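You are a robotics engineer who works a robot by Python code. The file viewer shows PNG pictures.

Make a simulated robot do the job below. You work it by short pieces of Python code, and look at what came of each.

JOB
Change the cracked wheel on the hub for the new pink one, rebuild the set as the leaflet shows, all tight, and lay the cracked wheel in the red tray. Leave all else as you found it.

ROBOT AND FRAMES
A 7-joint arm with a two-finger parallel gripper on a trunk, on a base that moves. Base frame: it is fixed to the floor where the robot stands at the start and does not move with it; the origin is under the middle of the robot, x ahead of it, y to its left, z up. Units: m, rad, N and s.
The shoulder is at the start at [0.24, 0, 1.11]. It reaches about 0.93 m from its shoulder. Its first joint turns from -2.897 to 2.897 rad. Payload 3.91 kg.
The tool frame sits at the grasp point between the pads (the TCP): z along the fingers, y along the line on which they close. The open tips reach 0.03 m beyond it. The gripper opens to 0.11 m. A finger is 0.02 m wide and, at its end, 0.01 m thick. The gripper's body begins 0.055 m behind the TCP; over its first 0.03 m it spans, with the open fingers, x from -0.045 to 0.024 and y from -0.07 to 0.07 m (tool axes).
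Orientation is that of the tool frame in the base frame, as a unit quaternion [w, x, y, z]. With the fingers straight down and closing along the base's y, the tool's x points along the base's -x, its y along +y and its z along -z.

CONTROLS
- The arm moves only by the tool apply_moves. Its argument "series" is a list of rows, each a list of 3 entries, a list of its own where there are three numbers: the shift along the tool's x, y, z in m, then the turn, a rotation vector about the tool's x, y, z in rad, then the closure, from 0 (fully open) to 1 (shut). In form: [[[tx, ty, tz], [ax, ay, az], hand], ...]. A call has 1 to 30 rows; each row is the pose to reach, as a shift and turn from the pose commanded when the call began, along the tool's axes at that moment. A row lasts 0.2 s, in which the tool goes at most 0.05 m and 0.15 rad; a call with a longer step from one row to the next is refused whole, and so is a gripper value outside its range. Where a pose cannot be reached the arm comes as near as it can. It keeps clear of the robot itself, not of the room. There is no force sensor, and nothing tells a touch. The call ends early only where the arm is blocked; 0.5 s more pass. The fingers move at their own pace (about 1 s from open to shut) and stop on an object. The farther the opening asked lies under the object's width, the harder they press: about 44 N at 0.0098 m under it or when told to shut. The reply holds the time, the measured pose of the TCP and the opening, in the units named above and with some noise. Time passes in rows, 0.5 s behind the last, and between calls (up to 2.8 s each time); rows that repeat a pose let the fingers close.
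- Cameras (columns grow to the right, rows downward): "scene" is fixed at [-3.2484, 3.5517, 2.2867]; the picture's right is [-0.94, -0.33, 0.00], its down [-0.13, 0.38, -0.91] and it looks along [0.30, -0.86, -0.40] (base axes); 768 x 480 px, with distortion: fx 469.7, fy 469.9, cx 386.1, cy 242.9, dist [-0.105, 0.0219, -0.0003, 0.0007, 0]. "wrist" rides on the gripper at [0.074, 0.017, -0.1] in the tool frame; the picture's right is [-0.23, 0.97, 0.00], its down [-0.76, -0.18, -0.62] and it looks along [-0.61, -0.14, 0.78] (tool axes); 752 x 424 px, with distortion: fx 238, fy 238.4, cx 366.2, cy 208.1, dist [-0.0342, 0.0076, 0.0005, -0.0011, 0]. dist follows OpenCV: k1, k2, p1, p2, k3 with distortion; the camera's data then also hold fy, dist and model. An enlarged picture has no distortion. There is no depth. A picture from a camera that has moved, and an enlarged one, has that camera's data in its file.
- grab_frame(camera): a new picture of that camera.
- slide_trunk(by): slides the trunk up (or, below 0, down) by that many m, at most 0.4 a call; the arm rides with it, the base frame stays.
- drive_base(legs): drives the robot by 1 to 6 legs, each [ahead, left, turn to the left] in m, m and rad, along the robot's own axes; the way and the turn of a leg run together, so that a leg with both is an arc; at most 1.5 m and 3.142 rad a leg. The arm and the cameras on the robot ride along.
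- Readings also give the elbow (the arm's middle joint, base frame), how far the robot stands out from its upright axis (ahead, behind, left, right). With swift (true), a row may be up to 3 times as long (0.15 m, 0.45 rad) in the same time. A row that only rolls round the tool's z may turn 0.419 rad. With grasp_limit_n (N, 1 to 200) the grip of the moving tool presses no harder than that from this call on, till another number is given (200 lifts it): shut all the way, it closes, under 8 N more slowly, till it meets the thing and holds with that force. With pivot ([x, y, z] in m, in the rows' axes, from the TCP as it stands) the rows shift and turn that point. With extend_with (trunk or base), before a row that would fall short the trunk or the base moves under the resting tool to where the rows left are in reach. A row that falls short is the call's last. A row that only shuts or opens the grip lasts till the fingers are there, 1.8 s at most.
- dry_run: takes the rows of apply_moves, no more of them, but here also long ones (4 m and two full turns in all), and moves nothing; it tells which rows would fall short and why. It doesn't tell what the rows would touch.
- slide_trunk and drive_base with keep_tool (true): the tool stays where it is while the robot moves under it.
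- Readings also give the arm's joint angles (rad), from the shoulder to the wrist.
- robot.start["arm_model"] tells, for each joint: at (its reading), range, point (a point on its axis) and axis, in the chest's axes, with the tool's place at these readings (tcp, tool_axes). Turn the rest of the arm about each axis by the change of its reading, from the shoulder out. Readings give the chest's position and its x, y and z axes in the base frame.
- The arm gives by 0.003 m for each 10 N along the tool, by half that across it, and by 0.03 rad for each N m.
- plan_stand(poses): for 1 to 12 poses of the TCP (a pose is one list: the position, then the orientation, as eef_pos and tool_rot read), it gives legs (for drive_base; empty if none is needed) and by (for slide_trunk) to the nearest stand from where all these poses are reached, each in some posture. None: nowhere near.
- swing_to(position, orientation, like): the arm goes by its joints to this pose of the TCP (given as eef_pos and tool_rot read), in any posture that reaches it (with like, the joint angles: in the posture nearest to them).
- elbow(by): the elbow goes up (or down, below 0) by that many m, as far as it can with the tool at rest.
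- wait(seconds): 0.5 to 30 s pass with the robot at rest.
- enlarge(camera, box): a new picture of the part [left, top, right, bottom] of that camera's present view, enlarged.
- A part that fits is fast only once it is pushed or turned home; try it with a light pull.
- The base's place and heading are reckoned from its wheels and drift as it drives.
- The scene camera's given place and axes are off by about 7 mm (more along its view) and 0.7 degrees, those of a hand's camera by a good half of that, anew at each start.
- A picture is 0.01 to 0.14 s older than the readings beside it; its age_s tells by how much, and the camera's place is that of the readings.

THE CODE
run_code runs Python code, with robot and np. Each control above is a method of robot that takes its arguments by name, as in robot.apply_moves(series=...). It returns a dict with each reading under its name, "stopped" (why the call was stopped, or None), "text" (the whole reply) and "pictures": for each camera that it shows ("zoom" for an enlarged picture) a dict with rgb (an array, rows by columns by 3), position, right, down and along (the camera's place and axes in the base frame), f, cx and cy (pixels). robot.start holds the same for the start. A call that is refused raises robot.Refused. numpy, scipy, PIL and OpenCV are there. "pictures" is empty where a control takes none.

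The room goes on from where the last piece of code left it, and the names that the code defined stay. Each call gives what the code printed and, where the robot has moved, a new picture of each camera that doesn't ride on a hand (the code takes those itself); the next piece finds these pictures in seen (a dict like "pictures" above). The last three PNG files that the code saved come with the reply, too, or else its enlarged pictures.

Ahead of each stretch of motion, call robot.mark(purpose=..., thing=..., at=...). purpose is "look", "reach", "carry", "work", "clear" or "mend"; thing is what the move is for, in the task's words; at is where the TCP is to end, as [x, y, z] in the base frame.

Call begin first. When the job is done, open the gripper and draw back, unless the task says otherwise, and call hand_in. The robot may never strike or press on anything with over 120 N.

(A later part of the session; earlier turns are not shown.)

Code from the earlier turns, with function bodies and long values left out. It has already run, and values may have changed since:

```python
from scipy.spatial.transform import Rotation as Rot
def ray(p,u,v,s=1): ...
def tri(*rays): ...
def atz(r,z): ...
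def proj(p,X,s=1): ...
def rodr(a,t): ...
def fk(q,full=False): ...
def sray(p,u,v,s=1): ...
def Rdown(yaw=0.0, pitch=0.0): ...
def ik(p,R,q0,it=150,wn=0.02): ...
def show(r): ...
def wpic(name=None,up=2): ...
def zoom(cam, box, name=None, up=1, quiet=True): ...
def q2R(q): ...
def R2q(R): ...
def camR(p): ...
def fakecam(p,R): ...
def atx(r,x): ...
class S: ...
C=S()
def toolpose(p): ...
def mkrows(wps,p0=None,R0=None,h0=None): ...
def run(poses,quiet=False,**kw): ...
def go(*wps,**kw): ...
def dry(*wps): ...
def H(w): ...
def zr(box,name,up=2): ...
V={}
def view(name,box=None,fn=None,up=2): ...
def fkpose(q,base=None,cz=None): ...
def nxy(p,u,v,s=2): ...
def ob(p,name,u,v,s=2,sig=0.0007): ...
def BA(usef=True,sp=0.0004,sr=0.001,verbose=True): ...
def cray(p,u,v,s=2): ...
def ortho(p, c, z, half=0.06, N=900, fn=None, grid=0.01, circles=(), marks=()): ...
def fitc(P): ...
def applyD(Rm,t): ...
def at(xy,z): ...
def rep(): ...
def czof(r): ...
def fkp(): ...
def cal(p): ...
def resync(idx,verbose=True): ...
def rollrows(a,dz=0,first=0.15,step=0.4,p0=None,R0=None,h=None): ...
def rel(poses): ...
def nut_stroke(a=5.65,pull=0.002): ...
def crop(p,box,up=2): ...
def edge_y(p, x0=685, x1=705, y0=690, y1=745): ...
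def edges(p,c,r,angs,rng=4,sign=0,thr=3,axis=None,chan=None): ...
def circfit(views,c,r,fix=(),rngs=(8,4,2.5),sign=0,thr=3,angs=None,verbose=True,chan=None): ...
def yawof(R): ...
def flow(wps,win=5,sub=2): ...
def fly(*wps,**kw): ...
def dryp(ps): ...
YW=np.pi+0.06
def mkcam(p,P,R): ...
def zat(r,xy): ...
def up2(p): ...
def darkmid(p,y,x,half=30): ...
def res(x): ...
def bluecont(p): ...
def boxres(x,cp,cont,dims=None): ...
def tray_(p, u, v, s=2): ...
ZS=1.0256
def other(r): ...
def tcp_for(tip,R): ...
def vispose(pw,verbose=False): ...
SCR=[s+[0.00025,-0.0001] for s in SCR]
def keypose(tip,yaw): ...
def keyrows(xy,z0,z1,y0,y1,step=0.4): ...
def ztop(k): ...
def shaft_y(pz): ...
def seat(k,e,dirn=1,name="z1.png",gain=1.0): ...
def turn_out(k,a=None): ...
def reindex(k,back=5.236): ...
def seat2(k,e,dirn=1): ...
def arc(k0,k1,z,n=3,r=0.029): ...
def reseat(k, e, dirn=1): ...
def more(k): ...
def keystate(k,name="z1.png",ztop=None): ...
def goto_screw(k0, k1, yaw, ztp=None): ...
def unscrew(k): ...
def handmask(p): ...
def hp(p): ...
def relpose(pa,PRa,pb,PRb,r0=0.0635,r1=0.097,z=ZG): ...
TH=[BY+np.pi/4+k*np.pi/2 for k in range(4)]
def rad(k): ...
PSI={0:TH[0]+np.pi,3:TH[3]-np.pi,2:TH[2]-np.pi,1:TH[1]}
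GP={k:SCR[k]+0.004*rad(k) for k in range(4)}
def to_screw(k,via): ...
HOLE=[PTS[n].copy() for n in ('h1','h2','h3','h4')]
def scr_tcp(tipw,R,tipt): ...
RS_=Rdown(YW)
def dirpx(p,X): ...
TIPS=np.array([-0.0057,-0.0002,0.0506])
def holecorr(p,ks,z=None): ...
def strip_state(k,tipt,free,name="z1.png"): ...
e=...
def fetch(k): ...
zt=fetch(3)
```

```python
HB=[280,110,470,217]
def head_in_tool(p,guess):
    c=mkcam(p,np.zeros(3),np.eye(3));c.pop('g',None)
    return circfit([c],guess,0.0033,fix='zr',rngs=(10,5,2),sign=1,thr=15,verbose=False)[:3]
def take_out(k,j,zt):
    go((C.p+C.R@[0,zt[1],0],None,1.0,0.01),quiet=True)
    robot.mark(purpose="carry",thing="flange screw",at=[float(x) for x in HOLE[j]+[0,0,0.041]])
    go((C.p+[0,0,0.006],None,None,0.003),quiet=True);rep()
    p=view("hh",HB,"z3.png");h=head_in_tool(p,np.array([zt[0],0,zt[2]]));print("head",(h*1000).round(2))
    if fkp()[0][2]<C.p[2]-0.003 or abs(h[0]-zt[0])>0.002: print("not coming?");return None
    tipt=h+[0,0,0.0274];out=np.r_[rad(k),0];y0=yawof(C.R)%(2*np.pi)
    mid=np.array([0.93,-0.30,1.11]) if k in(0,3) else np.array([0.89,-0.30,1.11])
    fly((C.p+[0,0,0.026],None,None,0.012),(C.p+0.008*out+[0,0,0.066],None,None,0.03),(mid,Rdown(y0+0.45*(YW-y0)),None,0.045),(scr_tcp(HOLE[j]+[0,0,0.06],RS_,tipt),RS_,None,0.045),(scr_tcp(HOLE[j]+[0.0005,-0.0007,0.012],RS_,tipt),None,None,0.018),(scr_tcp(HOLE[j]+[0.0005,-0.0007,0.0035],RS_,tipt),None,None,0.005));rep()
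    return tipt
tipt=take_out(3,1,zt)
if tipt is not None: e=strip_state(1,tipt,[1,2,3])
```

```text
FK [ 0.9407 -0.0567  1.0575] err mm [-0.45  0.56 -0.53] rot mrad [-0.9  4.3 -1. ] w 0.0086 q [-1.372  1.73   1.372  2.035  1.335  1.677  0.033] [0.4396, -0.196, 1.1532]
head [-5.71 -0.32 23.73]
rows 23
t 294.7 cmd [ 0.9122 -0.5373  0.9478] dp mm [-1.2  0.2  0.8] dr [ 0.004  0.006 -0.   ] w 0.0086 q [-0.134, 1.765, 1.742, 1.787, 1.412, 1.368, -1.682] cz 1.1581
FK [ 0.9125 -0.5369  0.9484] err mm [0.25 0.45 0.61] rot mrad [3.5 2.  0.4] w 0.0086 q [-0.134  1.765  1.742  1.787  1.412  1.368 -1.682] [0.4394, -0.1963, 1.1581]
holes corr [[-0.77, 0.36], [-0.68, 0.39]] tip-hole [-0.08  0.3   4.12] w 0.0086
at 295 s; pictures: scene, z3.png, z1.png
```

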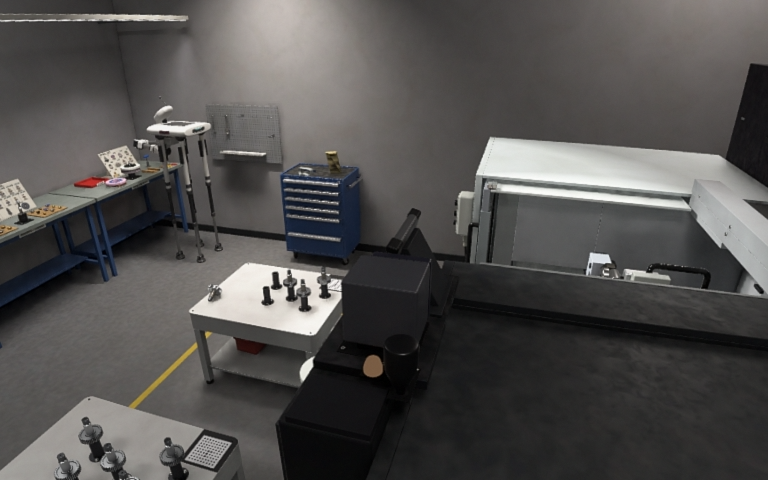

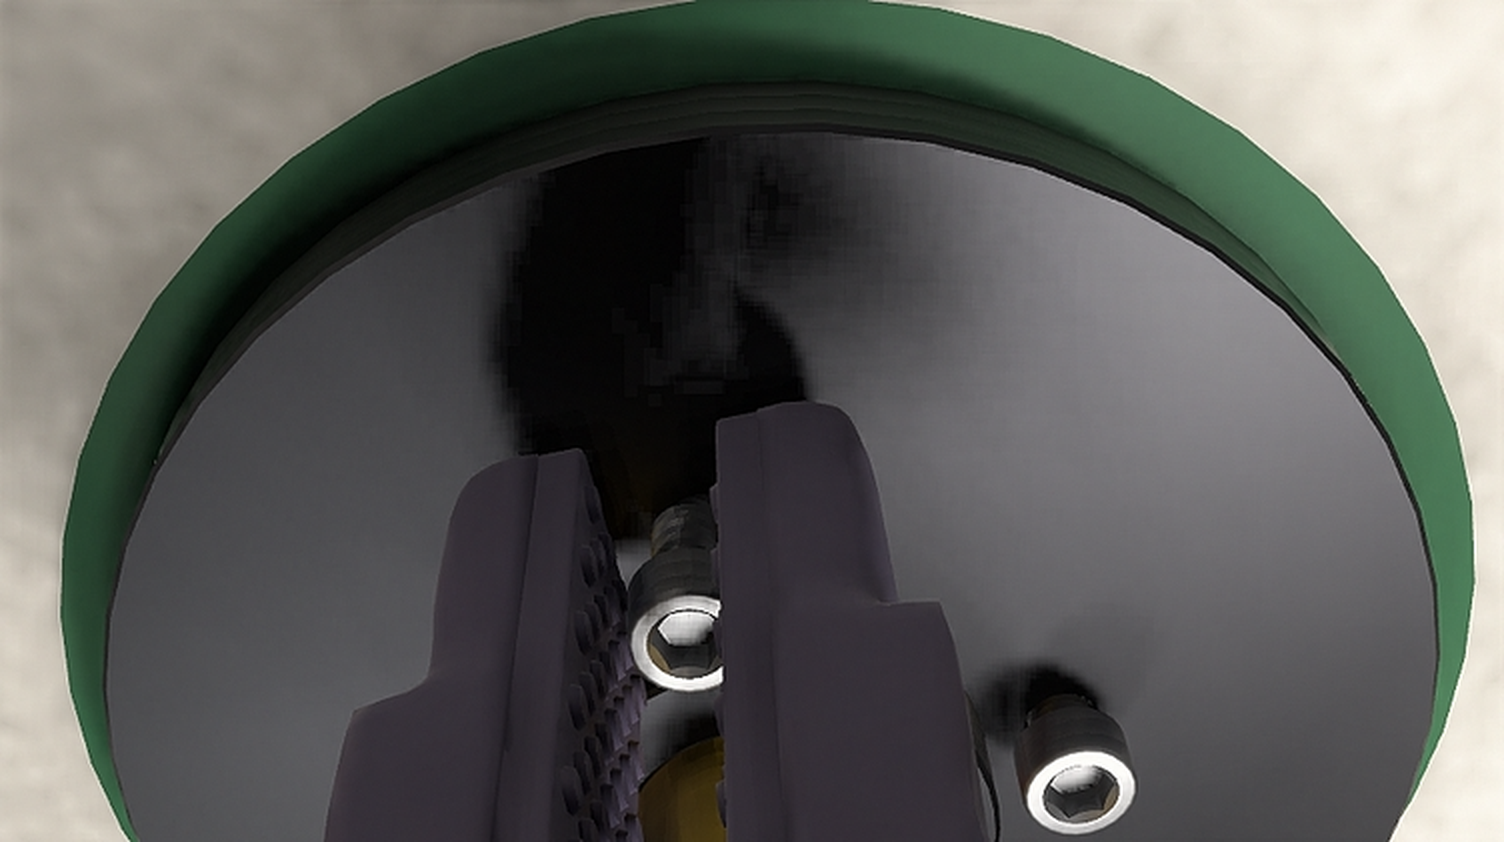

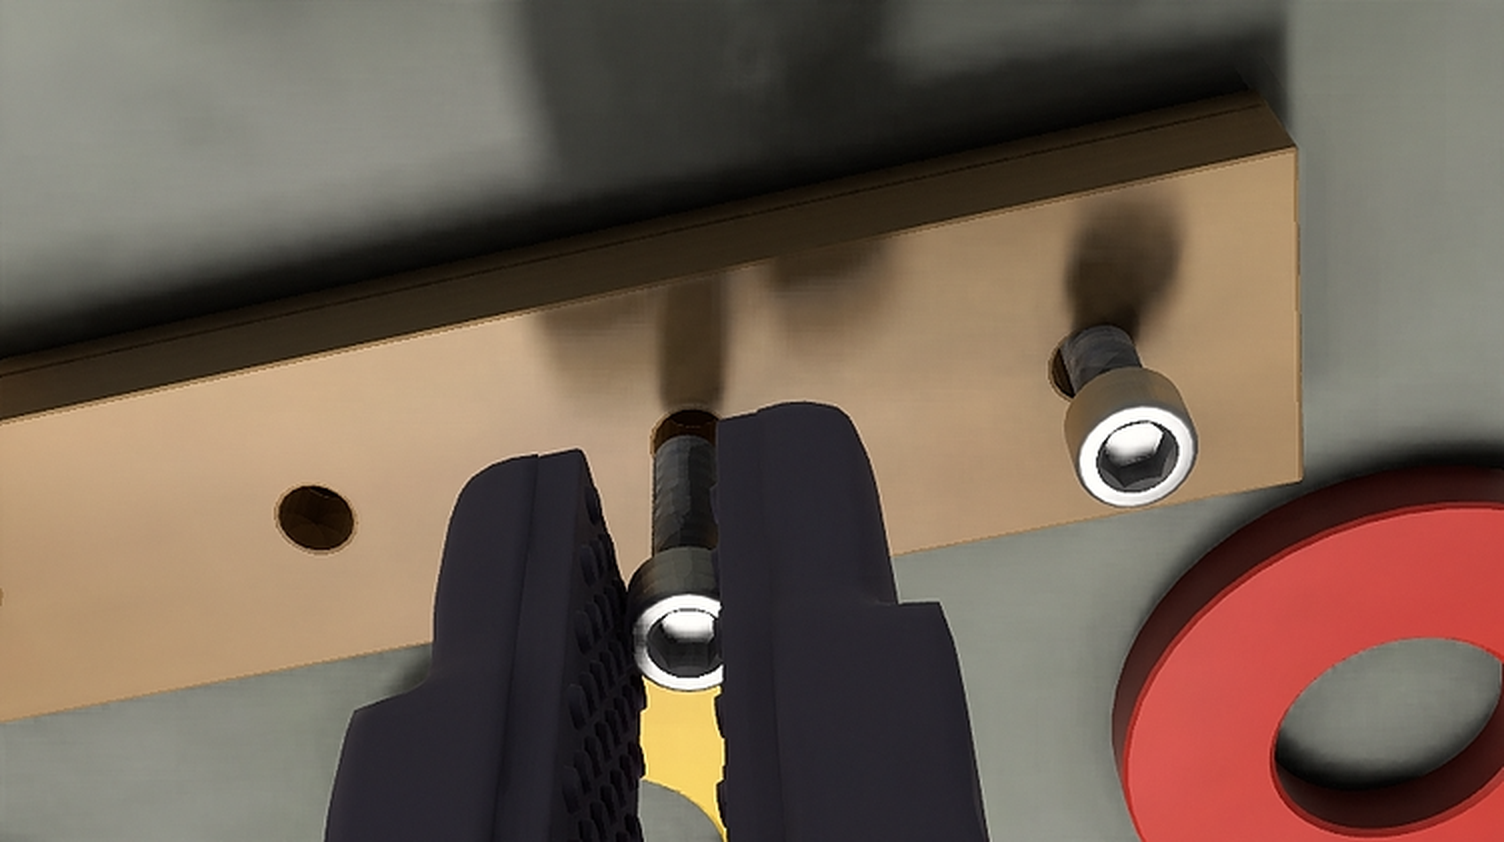

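```python
def put_in(j,tipt,e,free):
    go((C.p-[e[0],e[1],e[2]+0.0035],None,None,0.003),quiet=True)
    e=strip_state(j,tipt,free,"z2.png")
    if e[2]>-0.0018: print("not in");return False
    go((C.p-[0,0,0.0096+e[2]],None,None,0.004),quiet=True)
    robot.mark(purpose="clear",thing="flange screw",at=[float(x) for x in C.p+[0,0,0.04]])
    go((None,None,H(0.019),0.01),quiet=True);view("h0",HB,"z0.png");return True
if put_in(1,tipt,e+[0.0004,0.0002,0],[2,3]):
    zt=fetch(2);tipt=take_out(2,2,zt)
    if tipt is not None: e=strip_state(2,tipt,[2,3])
```

```text
holes corr [[-0.33, 0.98]] tip-hole [ 0.03 -0.23 -1.27] w 0.0086
not in
at 296 s; pictures: scene, z2.png
```

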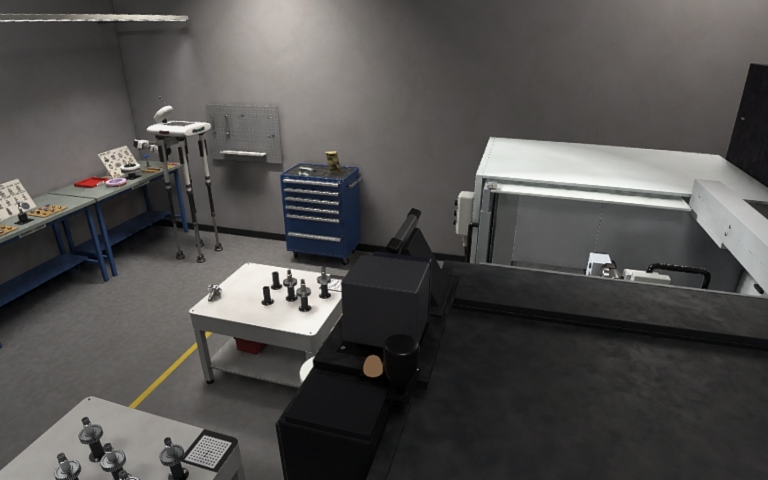

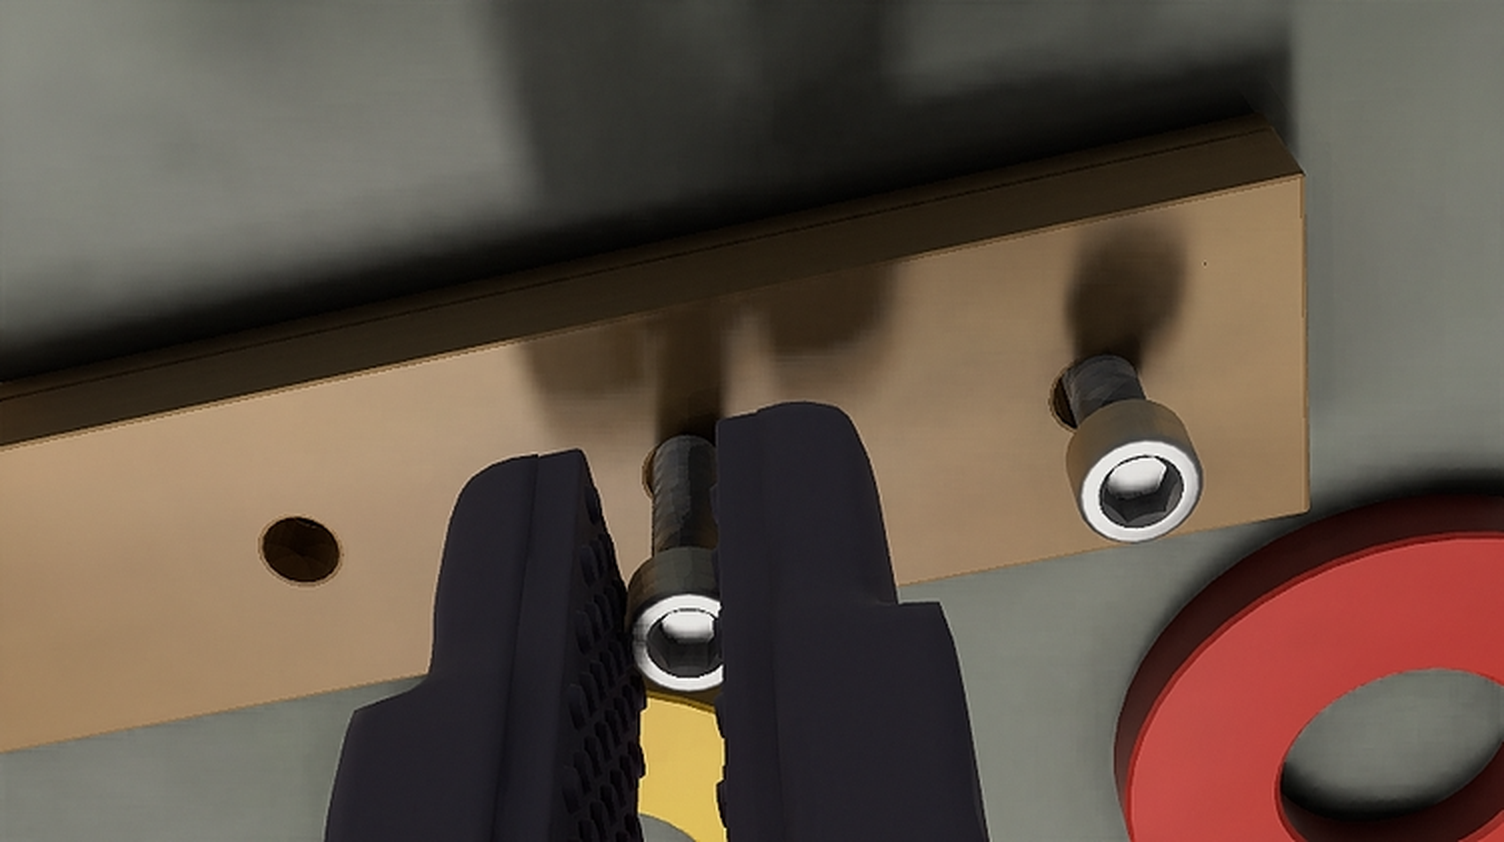

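```python
rep()
go((C.p+[-0.0007,0.0003,-0.0005],None,None,0.003),(C.p+[-0.0007,0.0003,-0.003],None,None,0.003),quiet=True);rep()
e=strip_state(1,tipt,[2,3],"z2.png")
```

```text
FK [ 0.9122 -0.538   0.943 ] err mm [ 0.24 -0.18  2.85] rot mrad [3.6 1.3 1.2] w 0.0086 q [-0.129  1.758  1.751  1.785  1.421  1.361 -1.686] [0.439, -0.1959, 1.1583]
FK [ 0.9111 -0.5375  0.9435] err mm [-0.15  0.07  6.36] rot mrad [ 2.4 -1.9  2.5] w 0.0086 q [-0.131  1.758  1.752  1.792  1.426  1.358 -1.693] [0.4382, -0.1938, 1.1596]
holes corr [[-0.2, -0.09]] tip-hole [-0.77 -0.81 -0.78] w 0.0086
at 296 s; pictures: scene, z2.png
```

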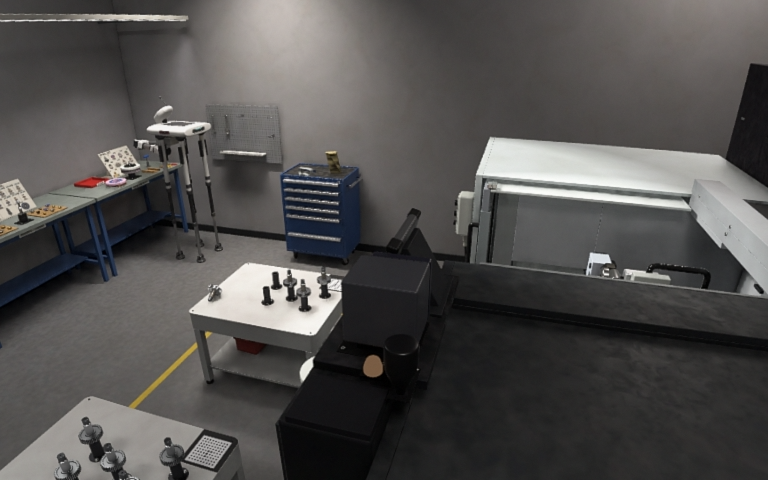

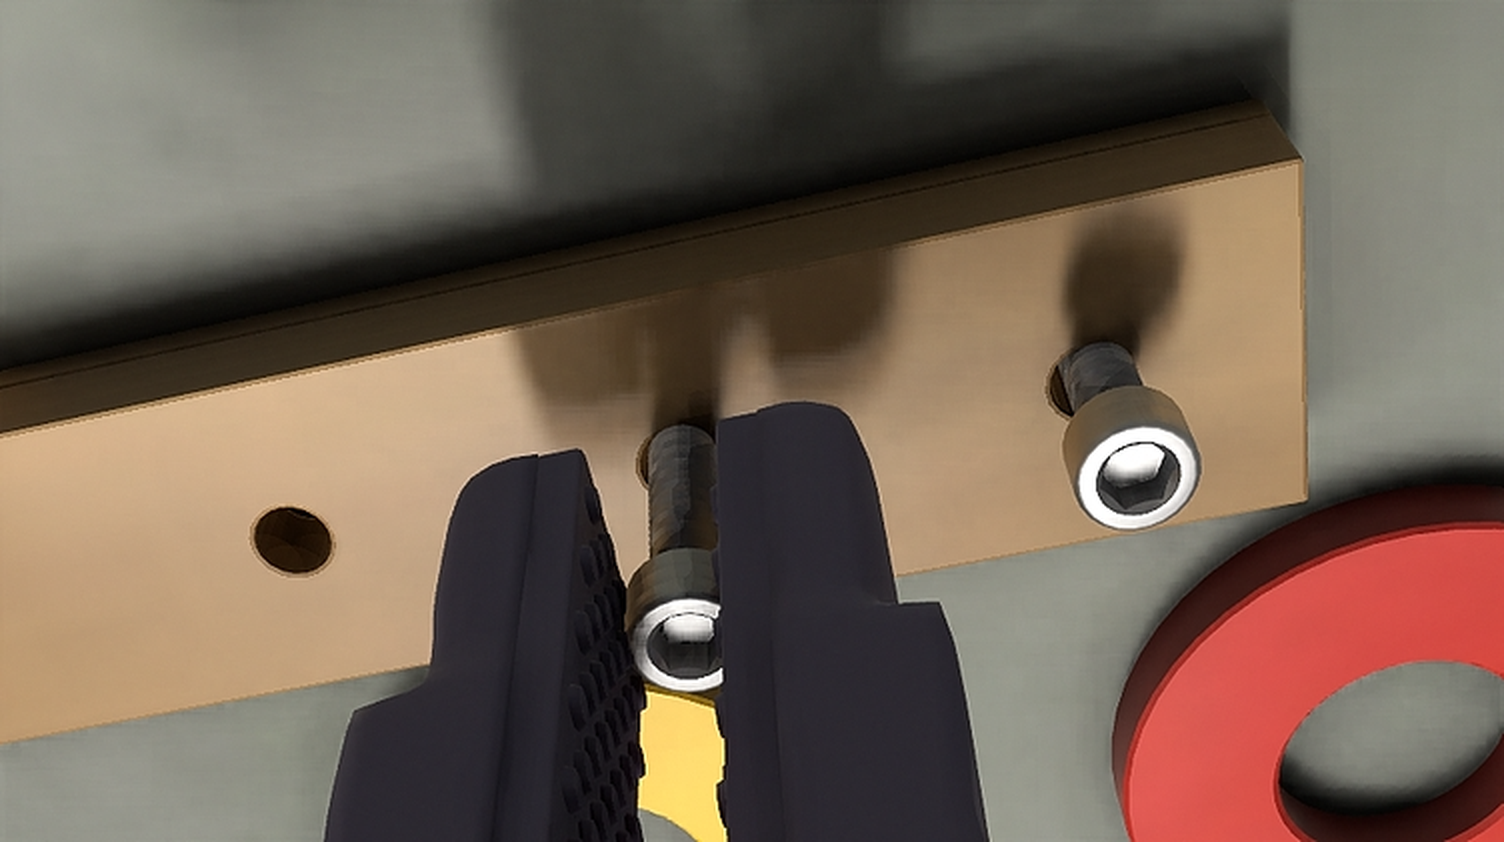

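```python
robot.mark(purpose="mend",thing="flange screw",at=[float(x) for x in C.p+[0,0,0.008]])
go((C.p+[-0.0003,0.0004,0.0082],None,None,0.004),quiet=True,grasp_limit_n=200);rep()
e=strip_state(1,tipt,[1,2,3],"z2.png");p=view("hz",[312,130,437,200],"z1.png")
```

```text
FK [ 0.9113 -0.5369  0.9447] err mm [ 0.37  0.27 -0.62] rot mrad [ 3.6 -0.9  1.1] w 0.0086 q [-0.133  1.763  1.747  1.792  1.419  1.363 -1.689] [0.4399, -0.1951, 1.1573]
holes corr [[-0.97, 0.2], [-0.67, 0.62]] tip-hole [-1.22  0.35  0.45] w 0.0086
at 297 s; pictures: scene, z2.png, z1.png
```

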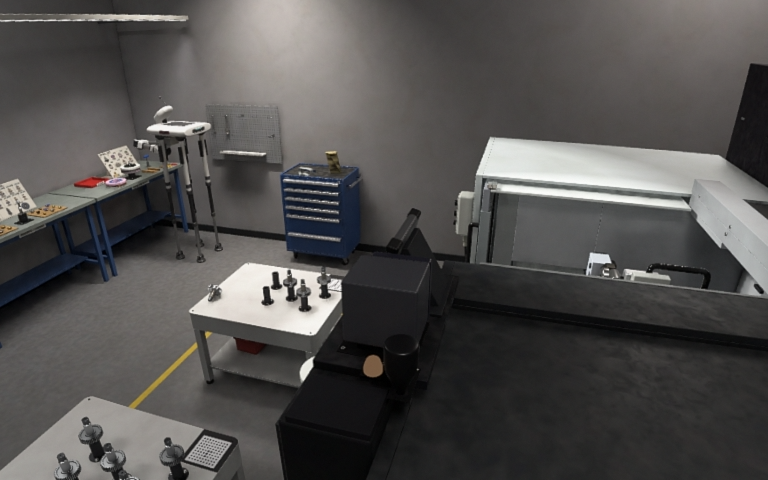

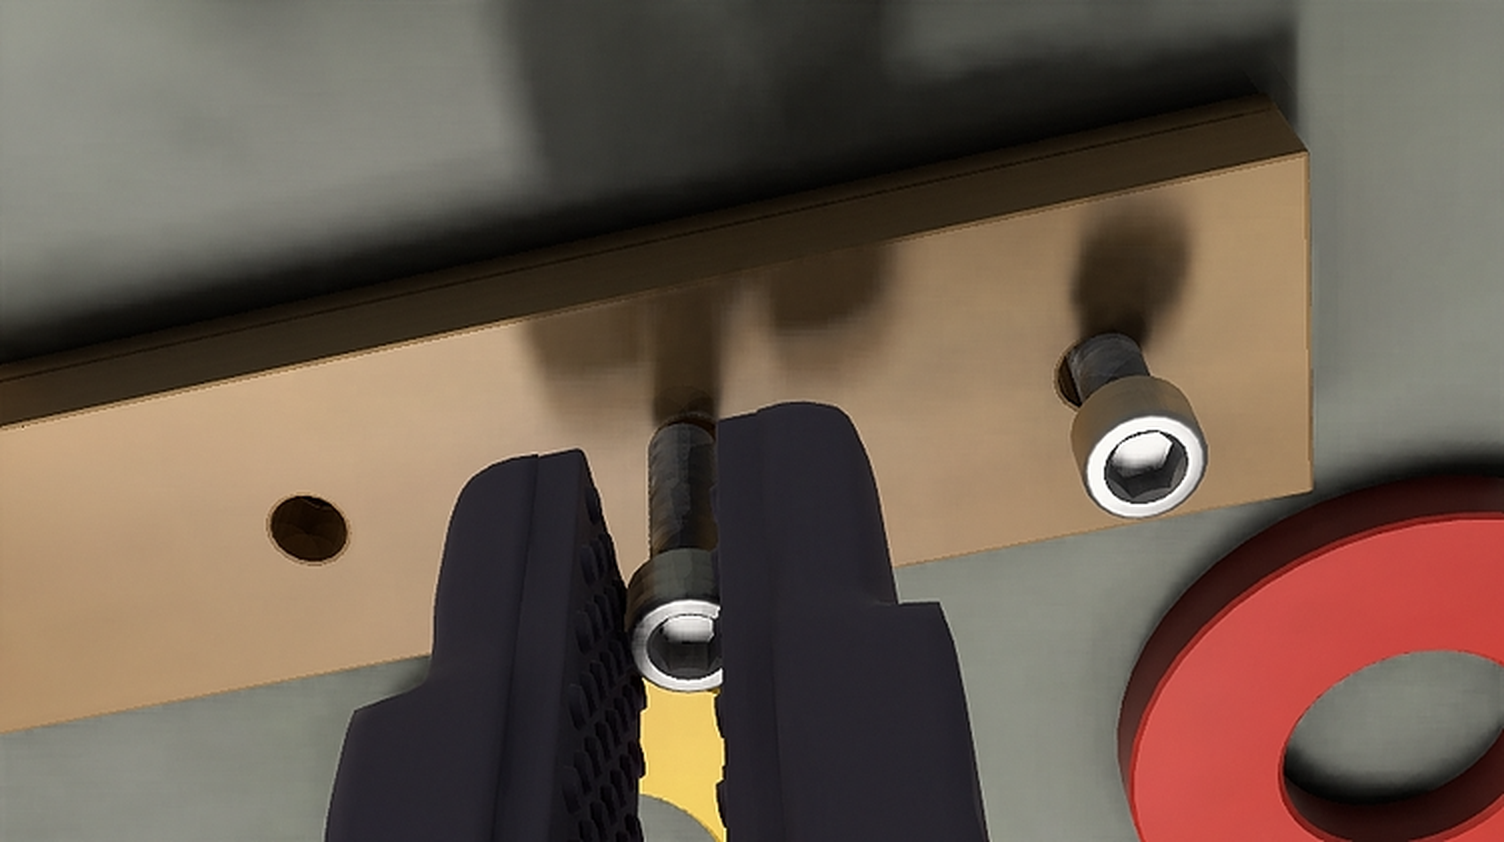

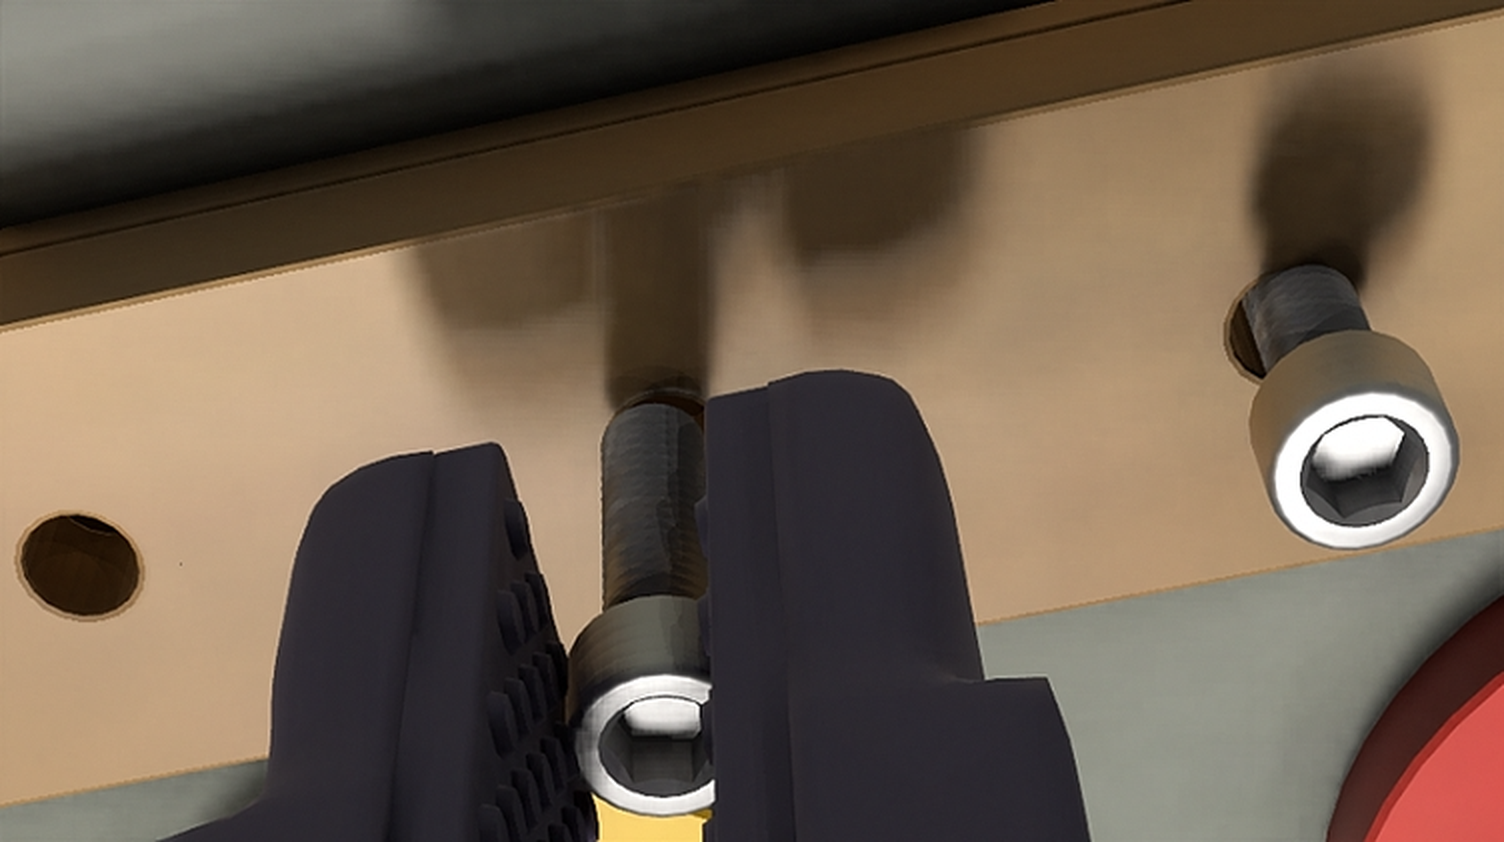

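```python
LS=0.0262
p=V['hz'];tipt=atz(tray_(p,654,449),0.0237+LS);print("tip in tool",tipt*1000)
P,R=cal(p)['tool'];d=holecorr(p,[2])[0];e=P+d+R@tipt-HOLE[1];print(d*1000,e*1000, (P+R@tipt-atz(cray(p,667,446),HOLE[1][2]))*1000)
def twist_down(tipt,e,depth,tw=0.12,n=4):
    t0=C.p+C.R@tipt;R0=C.R;xy=t0[:2]-e[:2];zs=t0[2]-e[2];ps=[]
    seq=[(min(e[2],0.001),0),(0.0,tw*0.5),(-depth*0.4,-tw*0.5),(-depth*0.7,tw*0.5),(-depth,0)]
    for dz,a in seq:
        R=Rot.from_rotvec([0,0,a]).as_matrix()@R0;ps.append((at(xy,zs+dz)-R@tipt,R,C.h))
    run(ps,quiet=True)
twist_down(tipt,e,0.003);rep()
e=strip_state(1,tipt,[2,3],"z2.png")
```

```text
tip in tool [-3.4998 -0.3294 49.9   ]
[-0.6232  0.6103  0.    ] [1.1746 0.6848 1.6802] [0.8395 0.6107 1.6802]
FK [ 0.9097 -0.5362  0.9398] err mm [-0.07  1.61 -0.92] rot mrad [ 3.4 -0.9  2.5] w 0.0086 q [-0.133  1.759  1.756  1.798  1.426  1.354 -1.696] [0.44, -0.1952, 1.1574]
holes corr [[-0.84, -0.08]] tip-hole [-0.66  0.64 -3.29] w 0.0086
at 299 s; pictures: scene, z2.png
```

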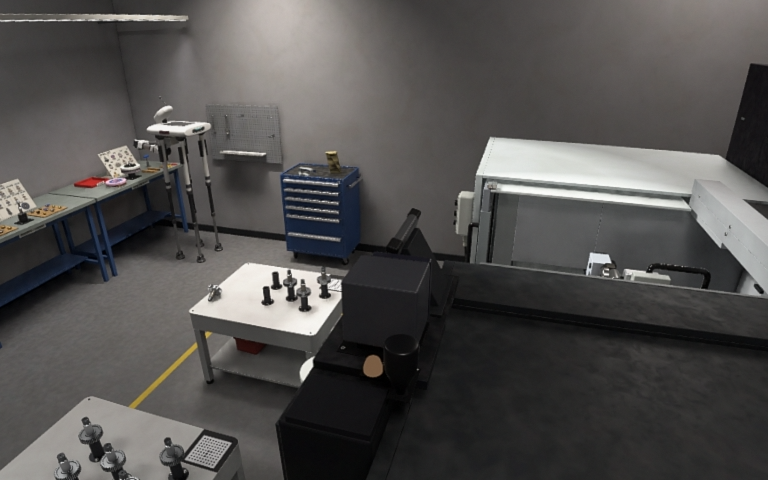

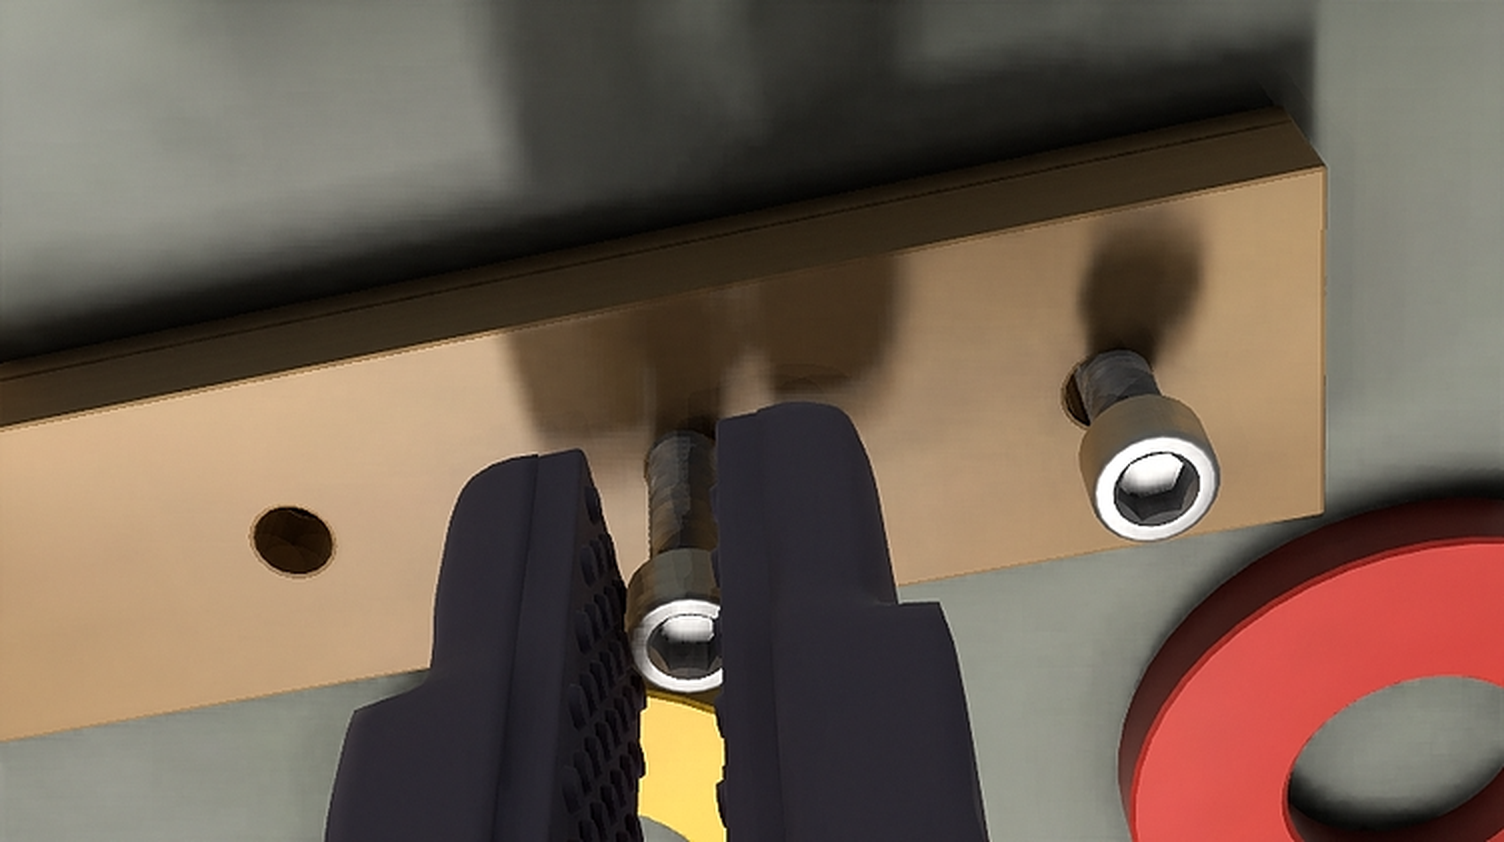

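```python
robot.mark(purpose="carry",thing="flange screw",at=[float(x) for x in C.p+[0,0,-0.005]])
go((C.p+[0.0011,-0.0004,-0.0052],None,None,0.003),quiet=True)
def letgo():
    robot.mark(purpose="clear",thing="flange screw",at=[float(x) for x in C.p+[0,0,0.04]])
    go((None,None,H(0.019),0.01),quiet=True);view("h0",HB,"z0.png")
letgo()
def take_out(k,j,zt):
    go((C.p+C.R@[0,0.7*zt[1],0],None,1.0,0.01),quiet=True)
    robot.mark(purpose="carry",thing="flange screw",at=[float(x) for x in HOLE[j]+[0,0,0.041]])
    go((C.p+[0,0,0.006],None,None,0.003),quiet=True);rep()
    p=view("hh",HB);h=head_in_tool(p,np.array([zt[0],0,zt[2]]));print("head",(h*1000).round(2))
    if fkp()[0][2]<C.p[2]-0.003 or abs(h[0]-zt[0])>0.0025: print("not coming?");return None
    tipt=h+[0.0007,0,LS];out=np.r_[rad(k),0];y0=yawof(C.R)%(2*np.pi)
    mid=np.array([0.93,-0.30,1.11]) if k in(0,3) else np.array([0.89,-0.30,1.11])
    up=0.066 if k!=1 else 0.075
    fly((C.p+[0,0,0.026],None,None,0.012),(C.p+0.008*out+[0,0,up],None,None,0.03),(mid,Rdown(y0+0.45*(YW-y0)),None,0.045),(scr_tcp(HOLE[j]+[0,0,0.06],RS_,tipt),RS_,None,0.045),(scr_tcp(HOLE[j]+[0.0005,-0.0007,0.012],RS_,tipt),None,None,0.018),(scr_tcp(HOLE[j]+[0.0005,-0.0007,0.003],RS_,tipt),None,None,0.005));rep()
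    return tipt
zt=fetch(2);tipt=take_out(2,2,zt)
if tipt is not None: e=strip_state(2,tipt,[2,3],None);p=view("hz",[312,130,437,200],"z1.png")
```

```text
rows 25
t 305.7 cmd [ 0.8965 -0.0609  1.052 ] dp mm [-0.6 -1.2  0.4] dr [-0.001 -0.003 -0.002] w 0.0188 q [-1.477, 1.719, 1.349, 2.185, 1.323, 1.662, 1.557] cz 1.155
FK [ 0.8964 -0.0604  1.0529] err mm [-0.06  0.46  0.91] rot mrad [ 0.3 -2.4  1.2] w 0.0188 q [-1.477  1.719  1.349  2.185  1.323  1.662  1.557] [0.4391, -0.1957, 1.155]
head top in tool [-4.4  -0.16 23.15]
FK [ 0.8963 -0.0612  1.0586] err mm [-0.24 -0.2   0.57] rot mrad [-0.6 -1.   0.9] w 0.0084 q [-1.475  1.726  1.337  2.18   1.309  1.669  1.557] [0.4392, -0.1956, 1.155]
head [-3.92  0.17 23.15]
rows 28
t 313.3 cmd [ 0.9076 -0.5011  0.9453] dp mm [-0.9 -2.1 -1.1] dr [ 0.006  0.004 -0.   ] w 0.0084 q [-0.223, 1.827, 1.775, 1.888, 1.381, 1.307, -1.677] cz 1.1546
FK [ 0.9081 -0.5009  0.9447] err mm [ 0.51  0.16 -0.62] rot mrad [5.  2.2 2.4] w 0.0084 q [-0.223  1.827  1.775  1.888  1.381  1.307 -1.677] [0.439, -0.1957, 1.1546]
holes corr [[-0.38, 0.18], [-0.37, 0.59]] tip-hole [0.52 0.08 2.39] w 0.0084
at 313 s; pictures: scene, z0.png, z2.png, z1.png
```

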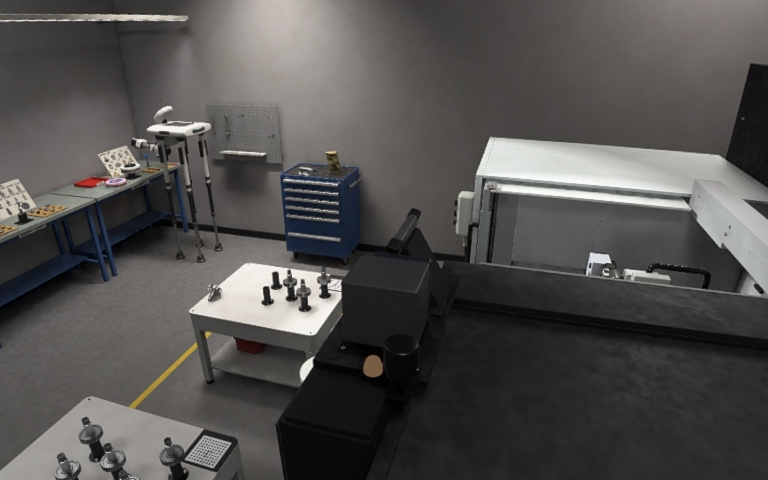

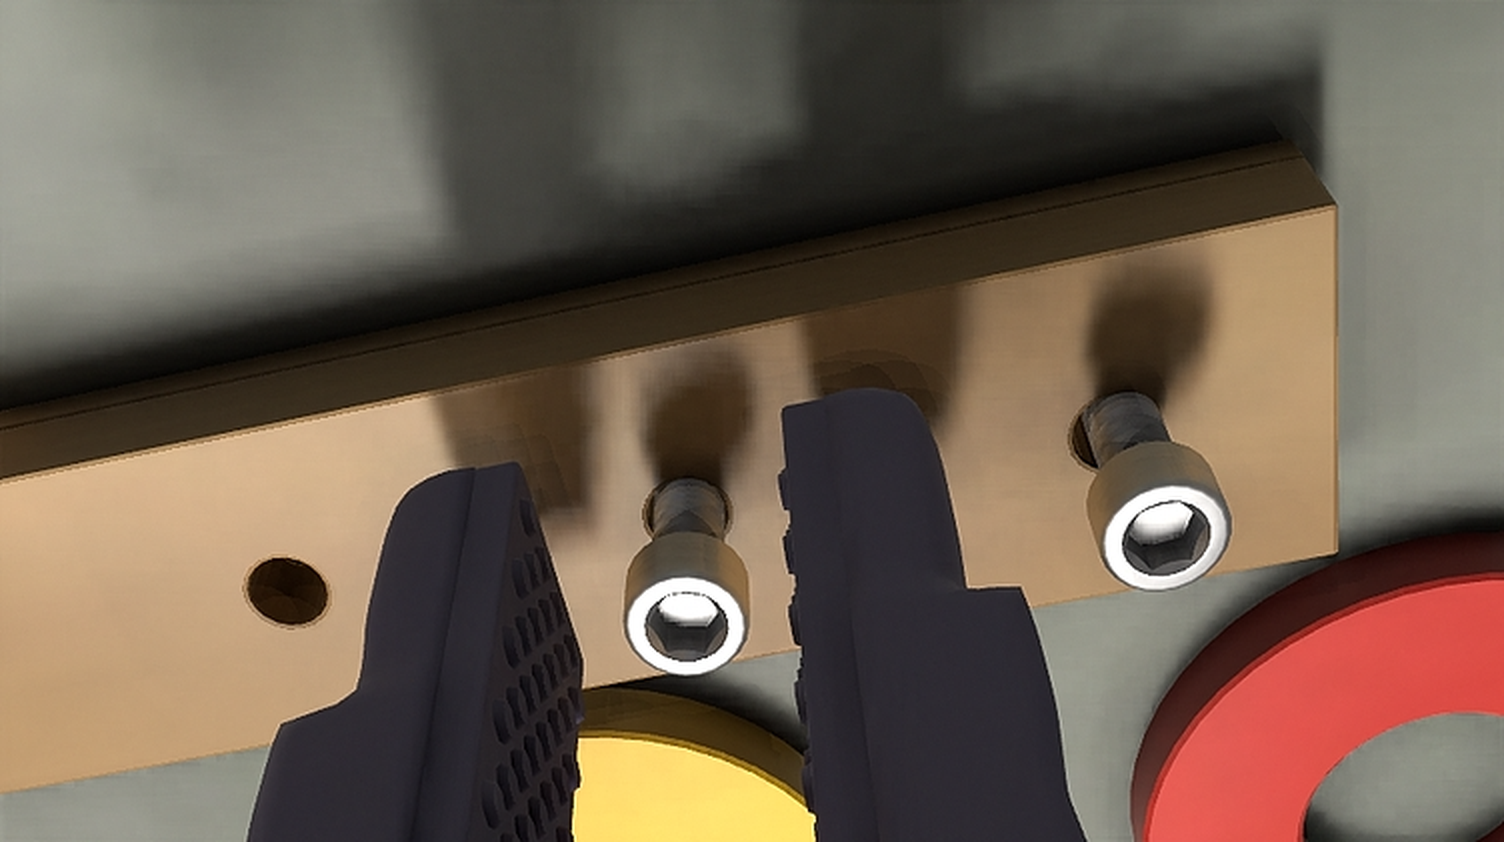

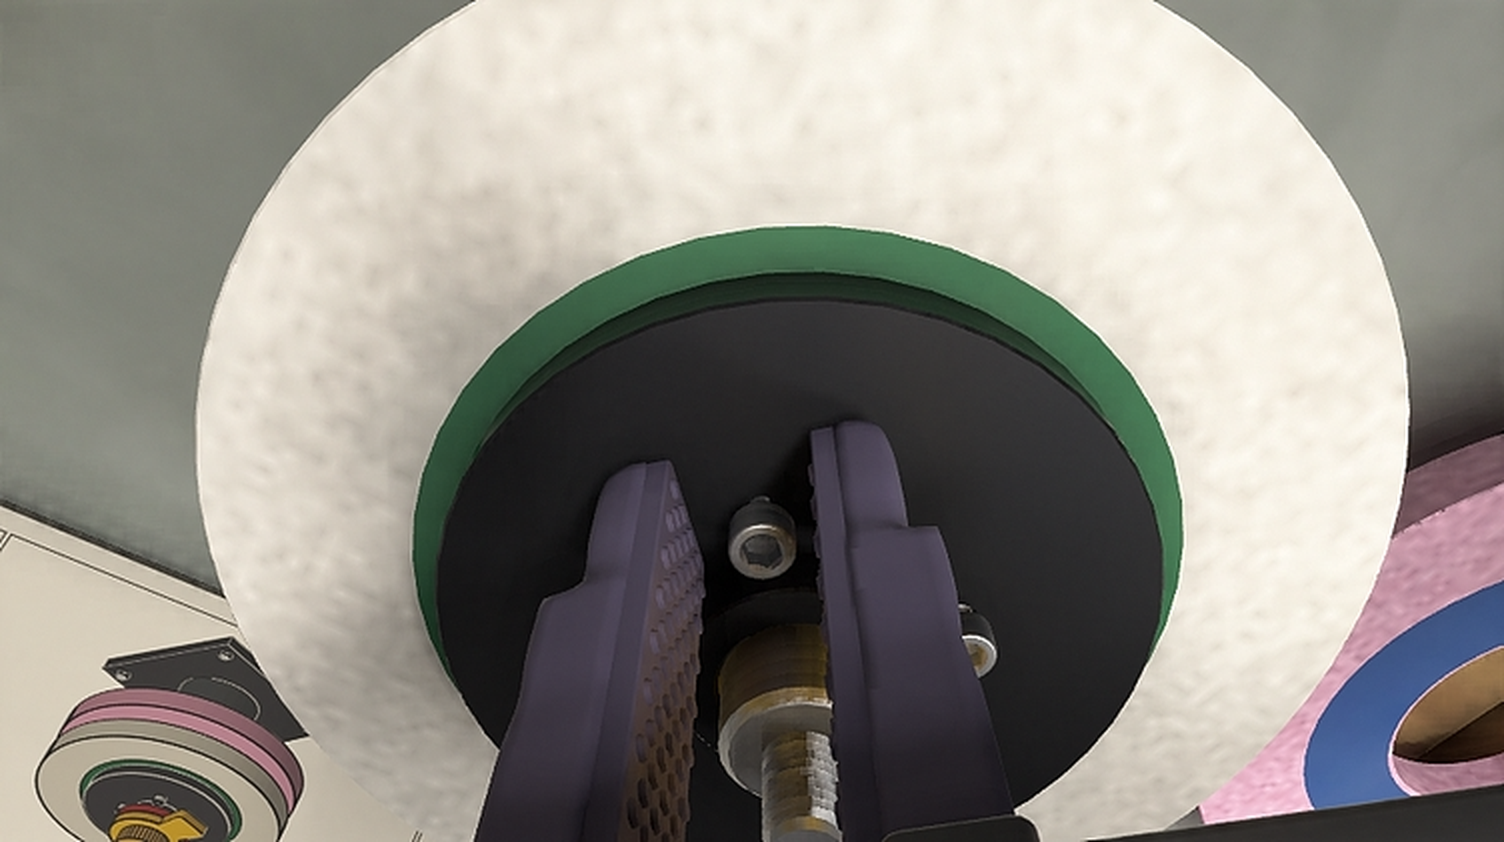

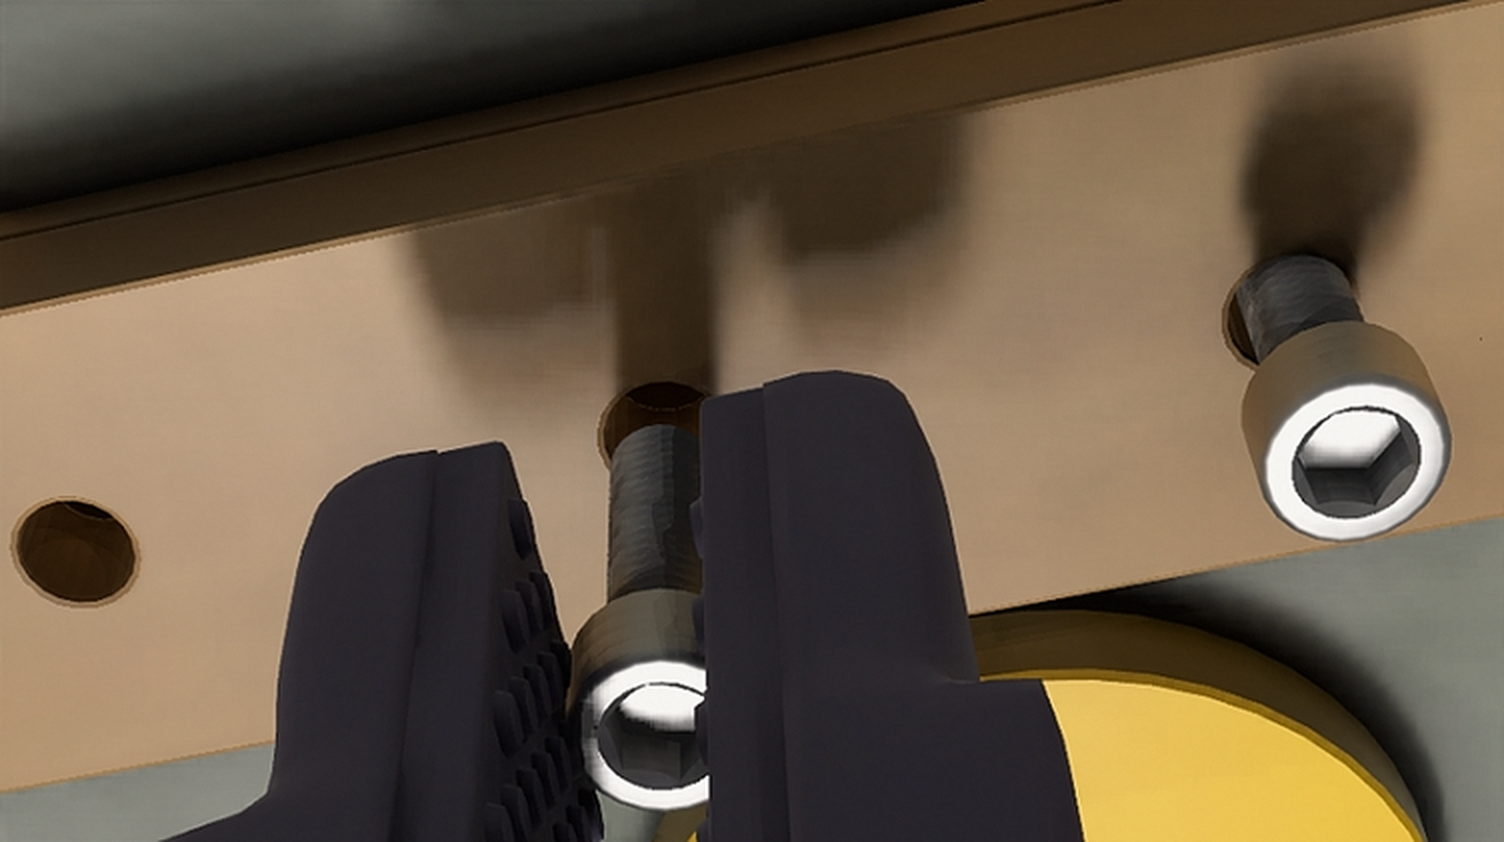

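```python
def tip_err(p,tp,hp,ztip,zh):
    tt=atz(tray_(p,*tp),ztip);P,R=cal(p)['tool'];e=P+R@tt-atz(cray(p,*hp),zh);print("tip in tool",(tt*1000).round(2),"e",(e*1000).round(2));return tt,e
def insert_strip(j,tipt,e):
    twist_down(tipt,e,0.003)
    P,R=fkp();dz=(P+R@tipt)[2]-HOLE[j][2];print("depth",dz*1000);view("h",HB,"z3.png")
    if dz>-0.0018: print("not in");return False
    go((C.p+[0,0,-0.0082-dz],None,None,0.003),quiet=True);letgo();return True
tipt,e=tip_err(V['hz'],(661,470),(661,436),tipt[2],HOLE[2][2])
if insert_strip(2,tipt,e):
    zt=fetch(1) if False else None
    PSI[1]=TH[1]
    zt=fetch(1)
```

```text
tip in tool [-4.62 -0.17 49.35] e [-0.87  0.12  2.39]
depth -3.4857925901092823
rows 20
t 320.4 cmd [ 0.8939 -0.0171  1.052 ] dp mm [ 0.4 -2.4  1.7] dr [ 0.002 -0.001 -0.   ] w 0.0194 q [-1.56, 1.745, 1.384, 2.138, 1.326, 1.632, 0.119] cz 1.1579
FK [ 0.8945 -0.0172  1.0524] err mm [ 0.62 -0.1   0.41] rot mrad [ 2.2 -1.4  2.6] w 0.0194 q [-1.56   1.745  1.384  2.138  1.326  1.632  0.119] [0.4387, -0.1954, 1.1579]
head top in tool [ 2.96 -0.12 23.2 ]
at 320 s; pictures: scene, z3.png, z0.png, z2.png
```

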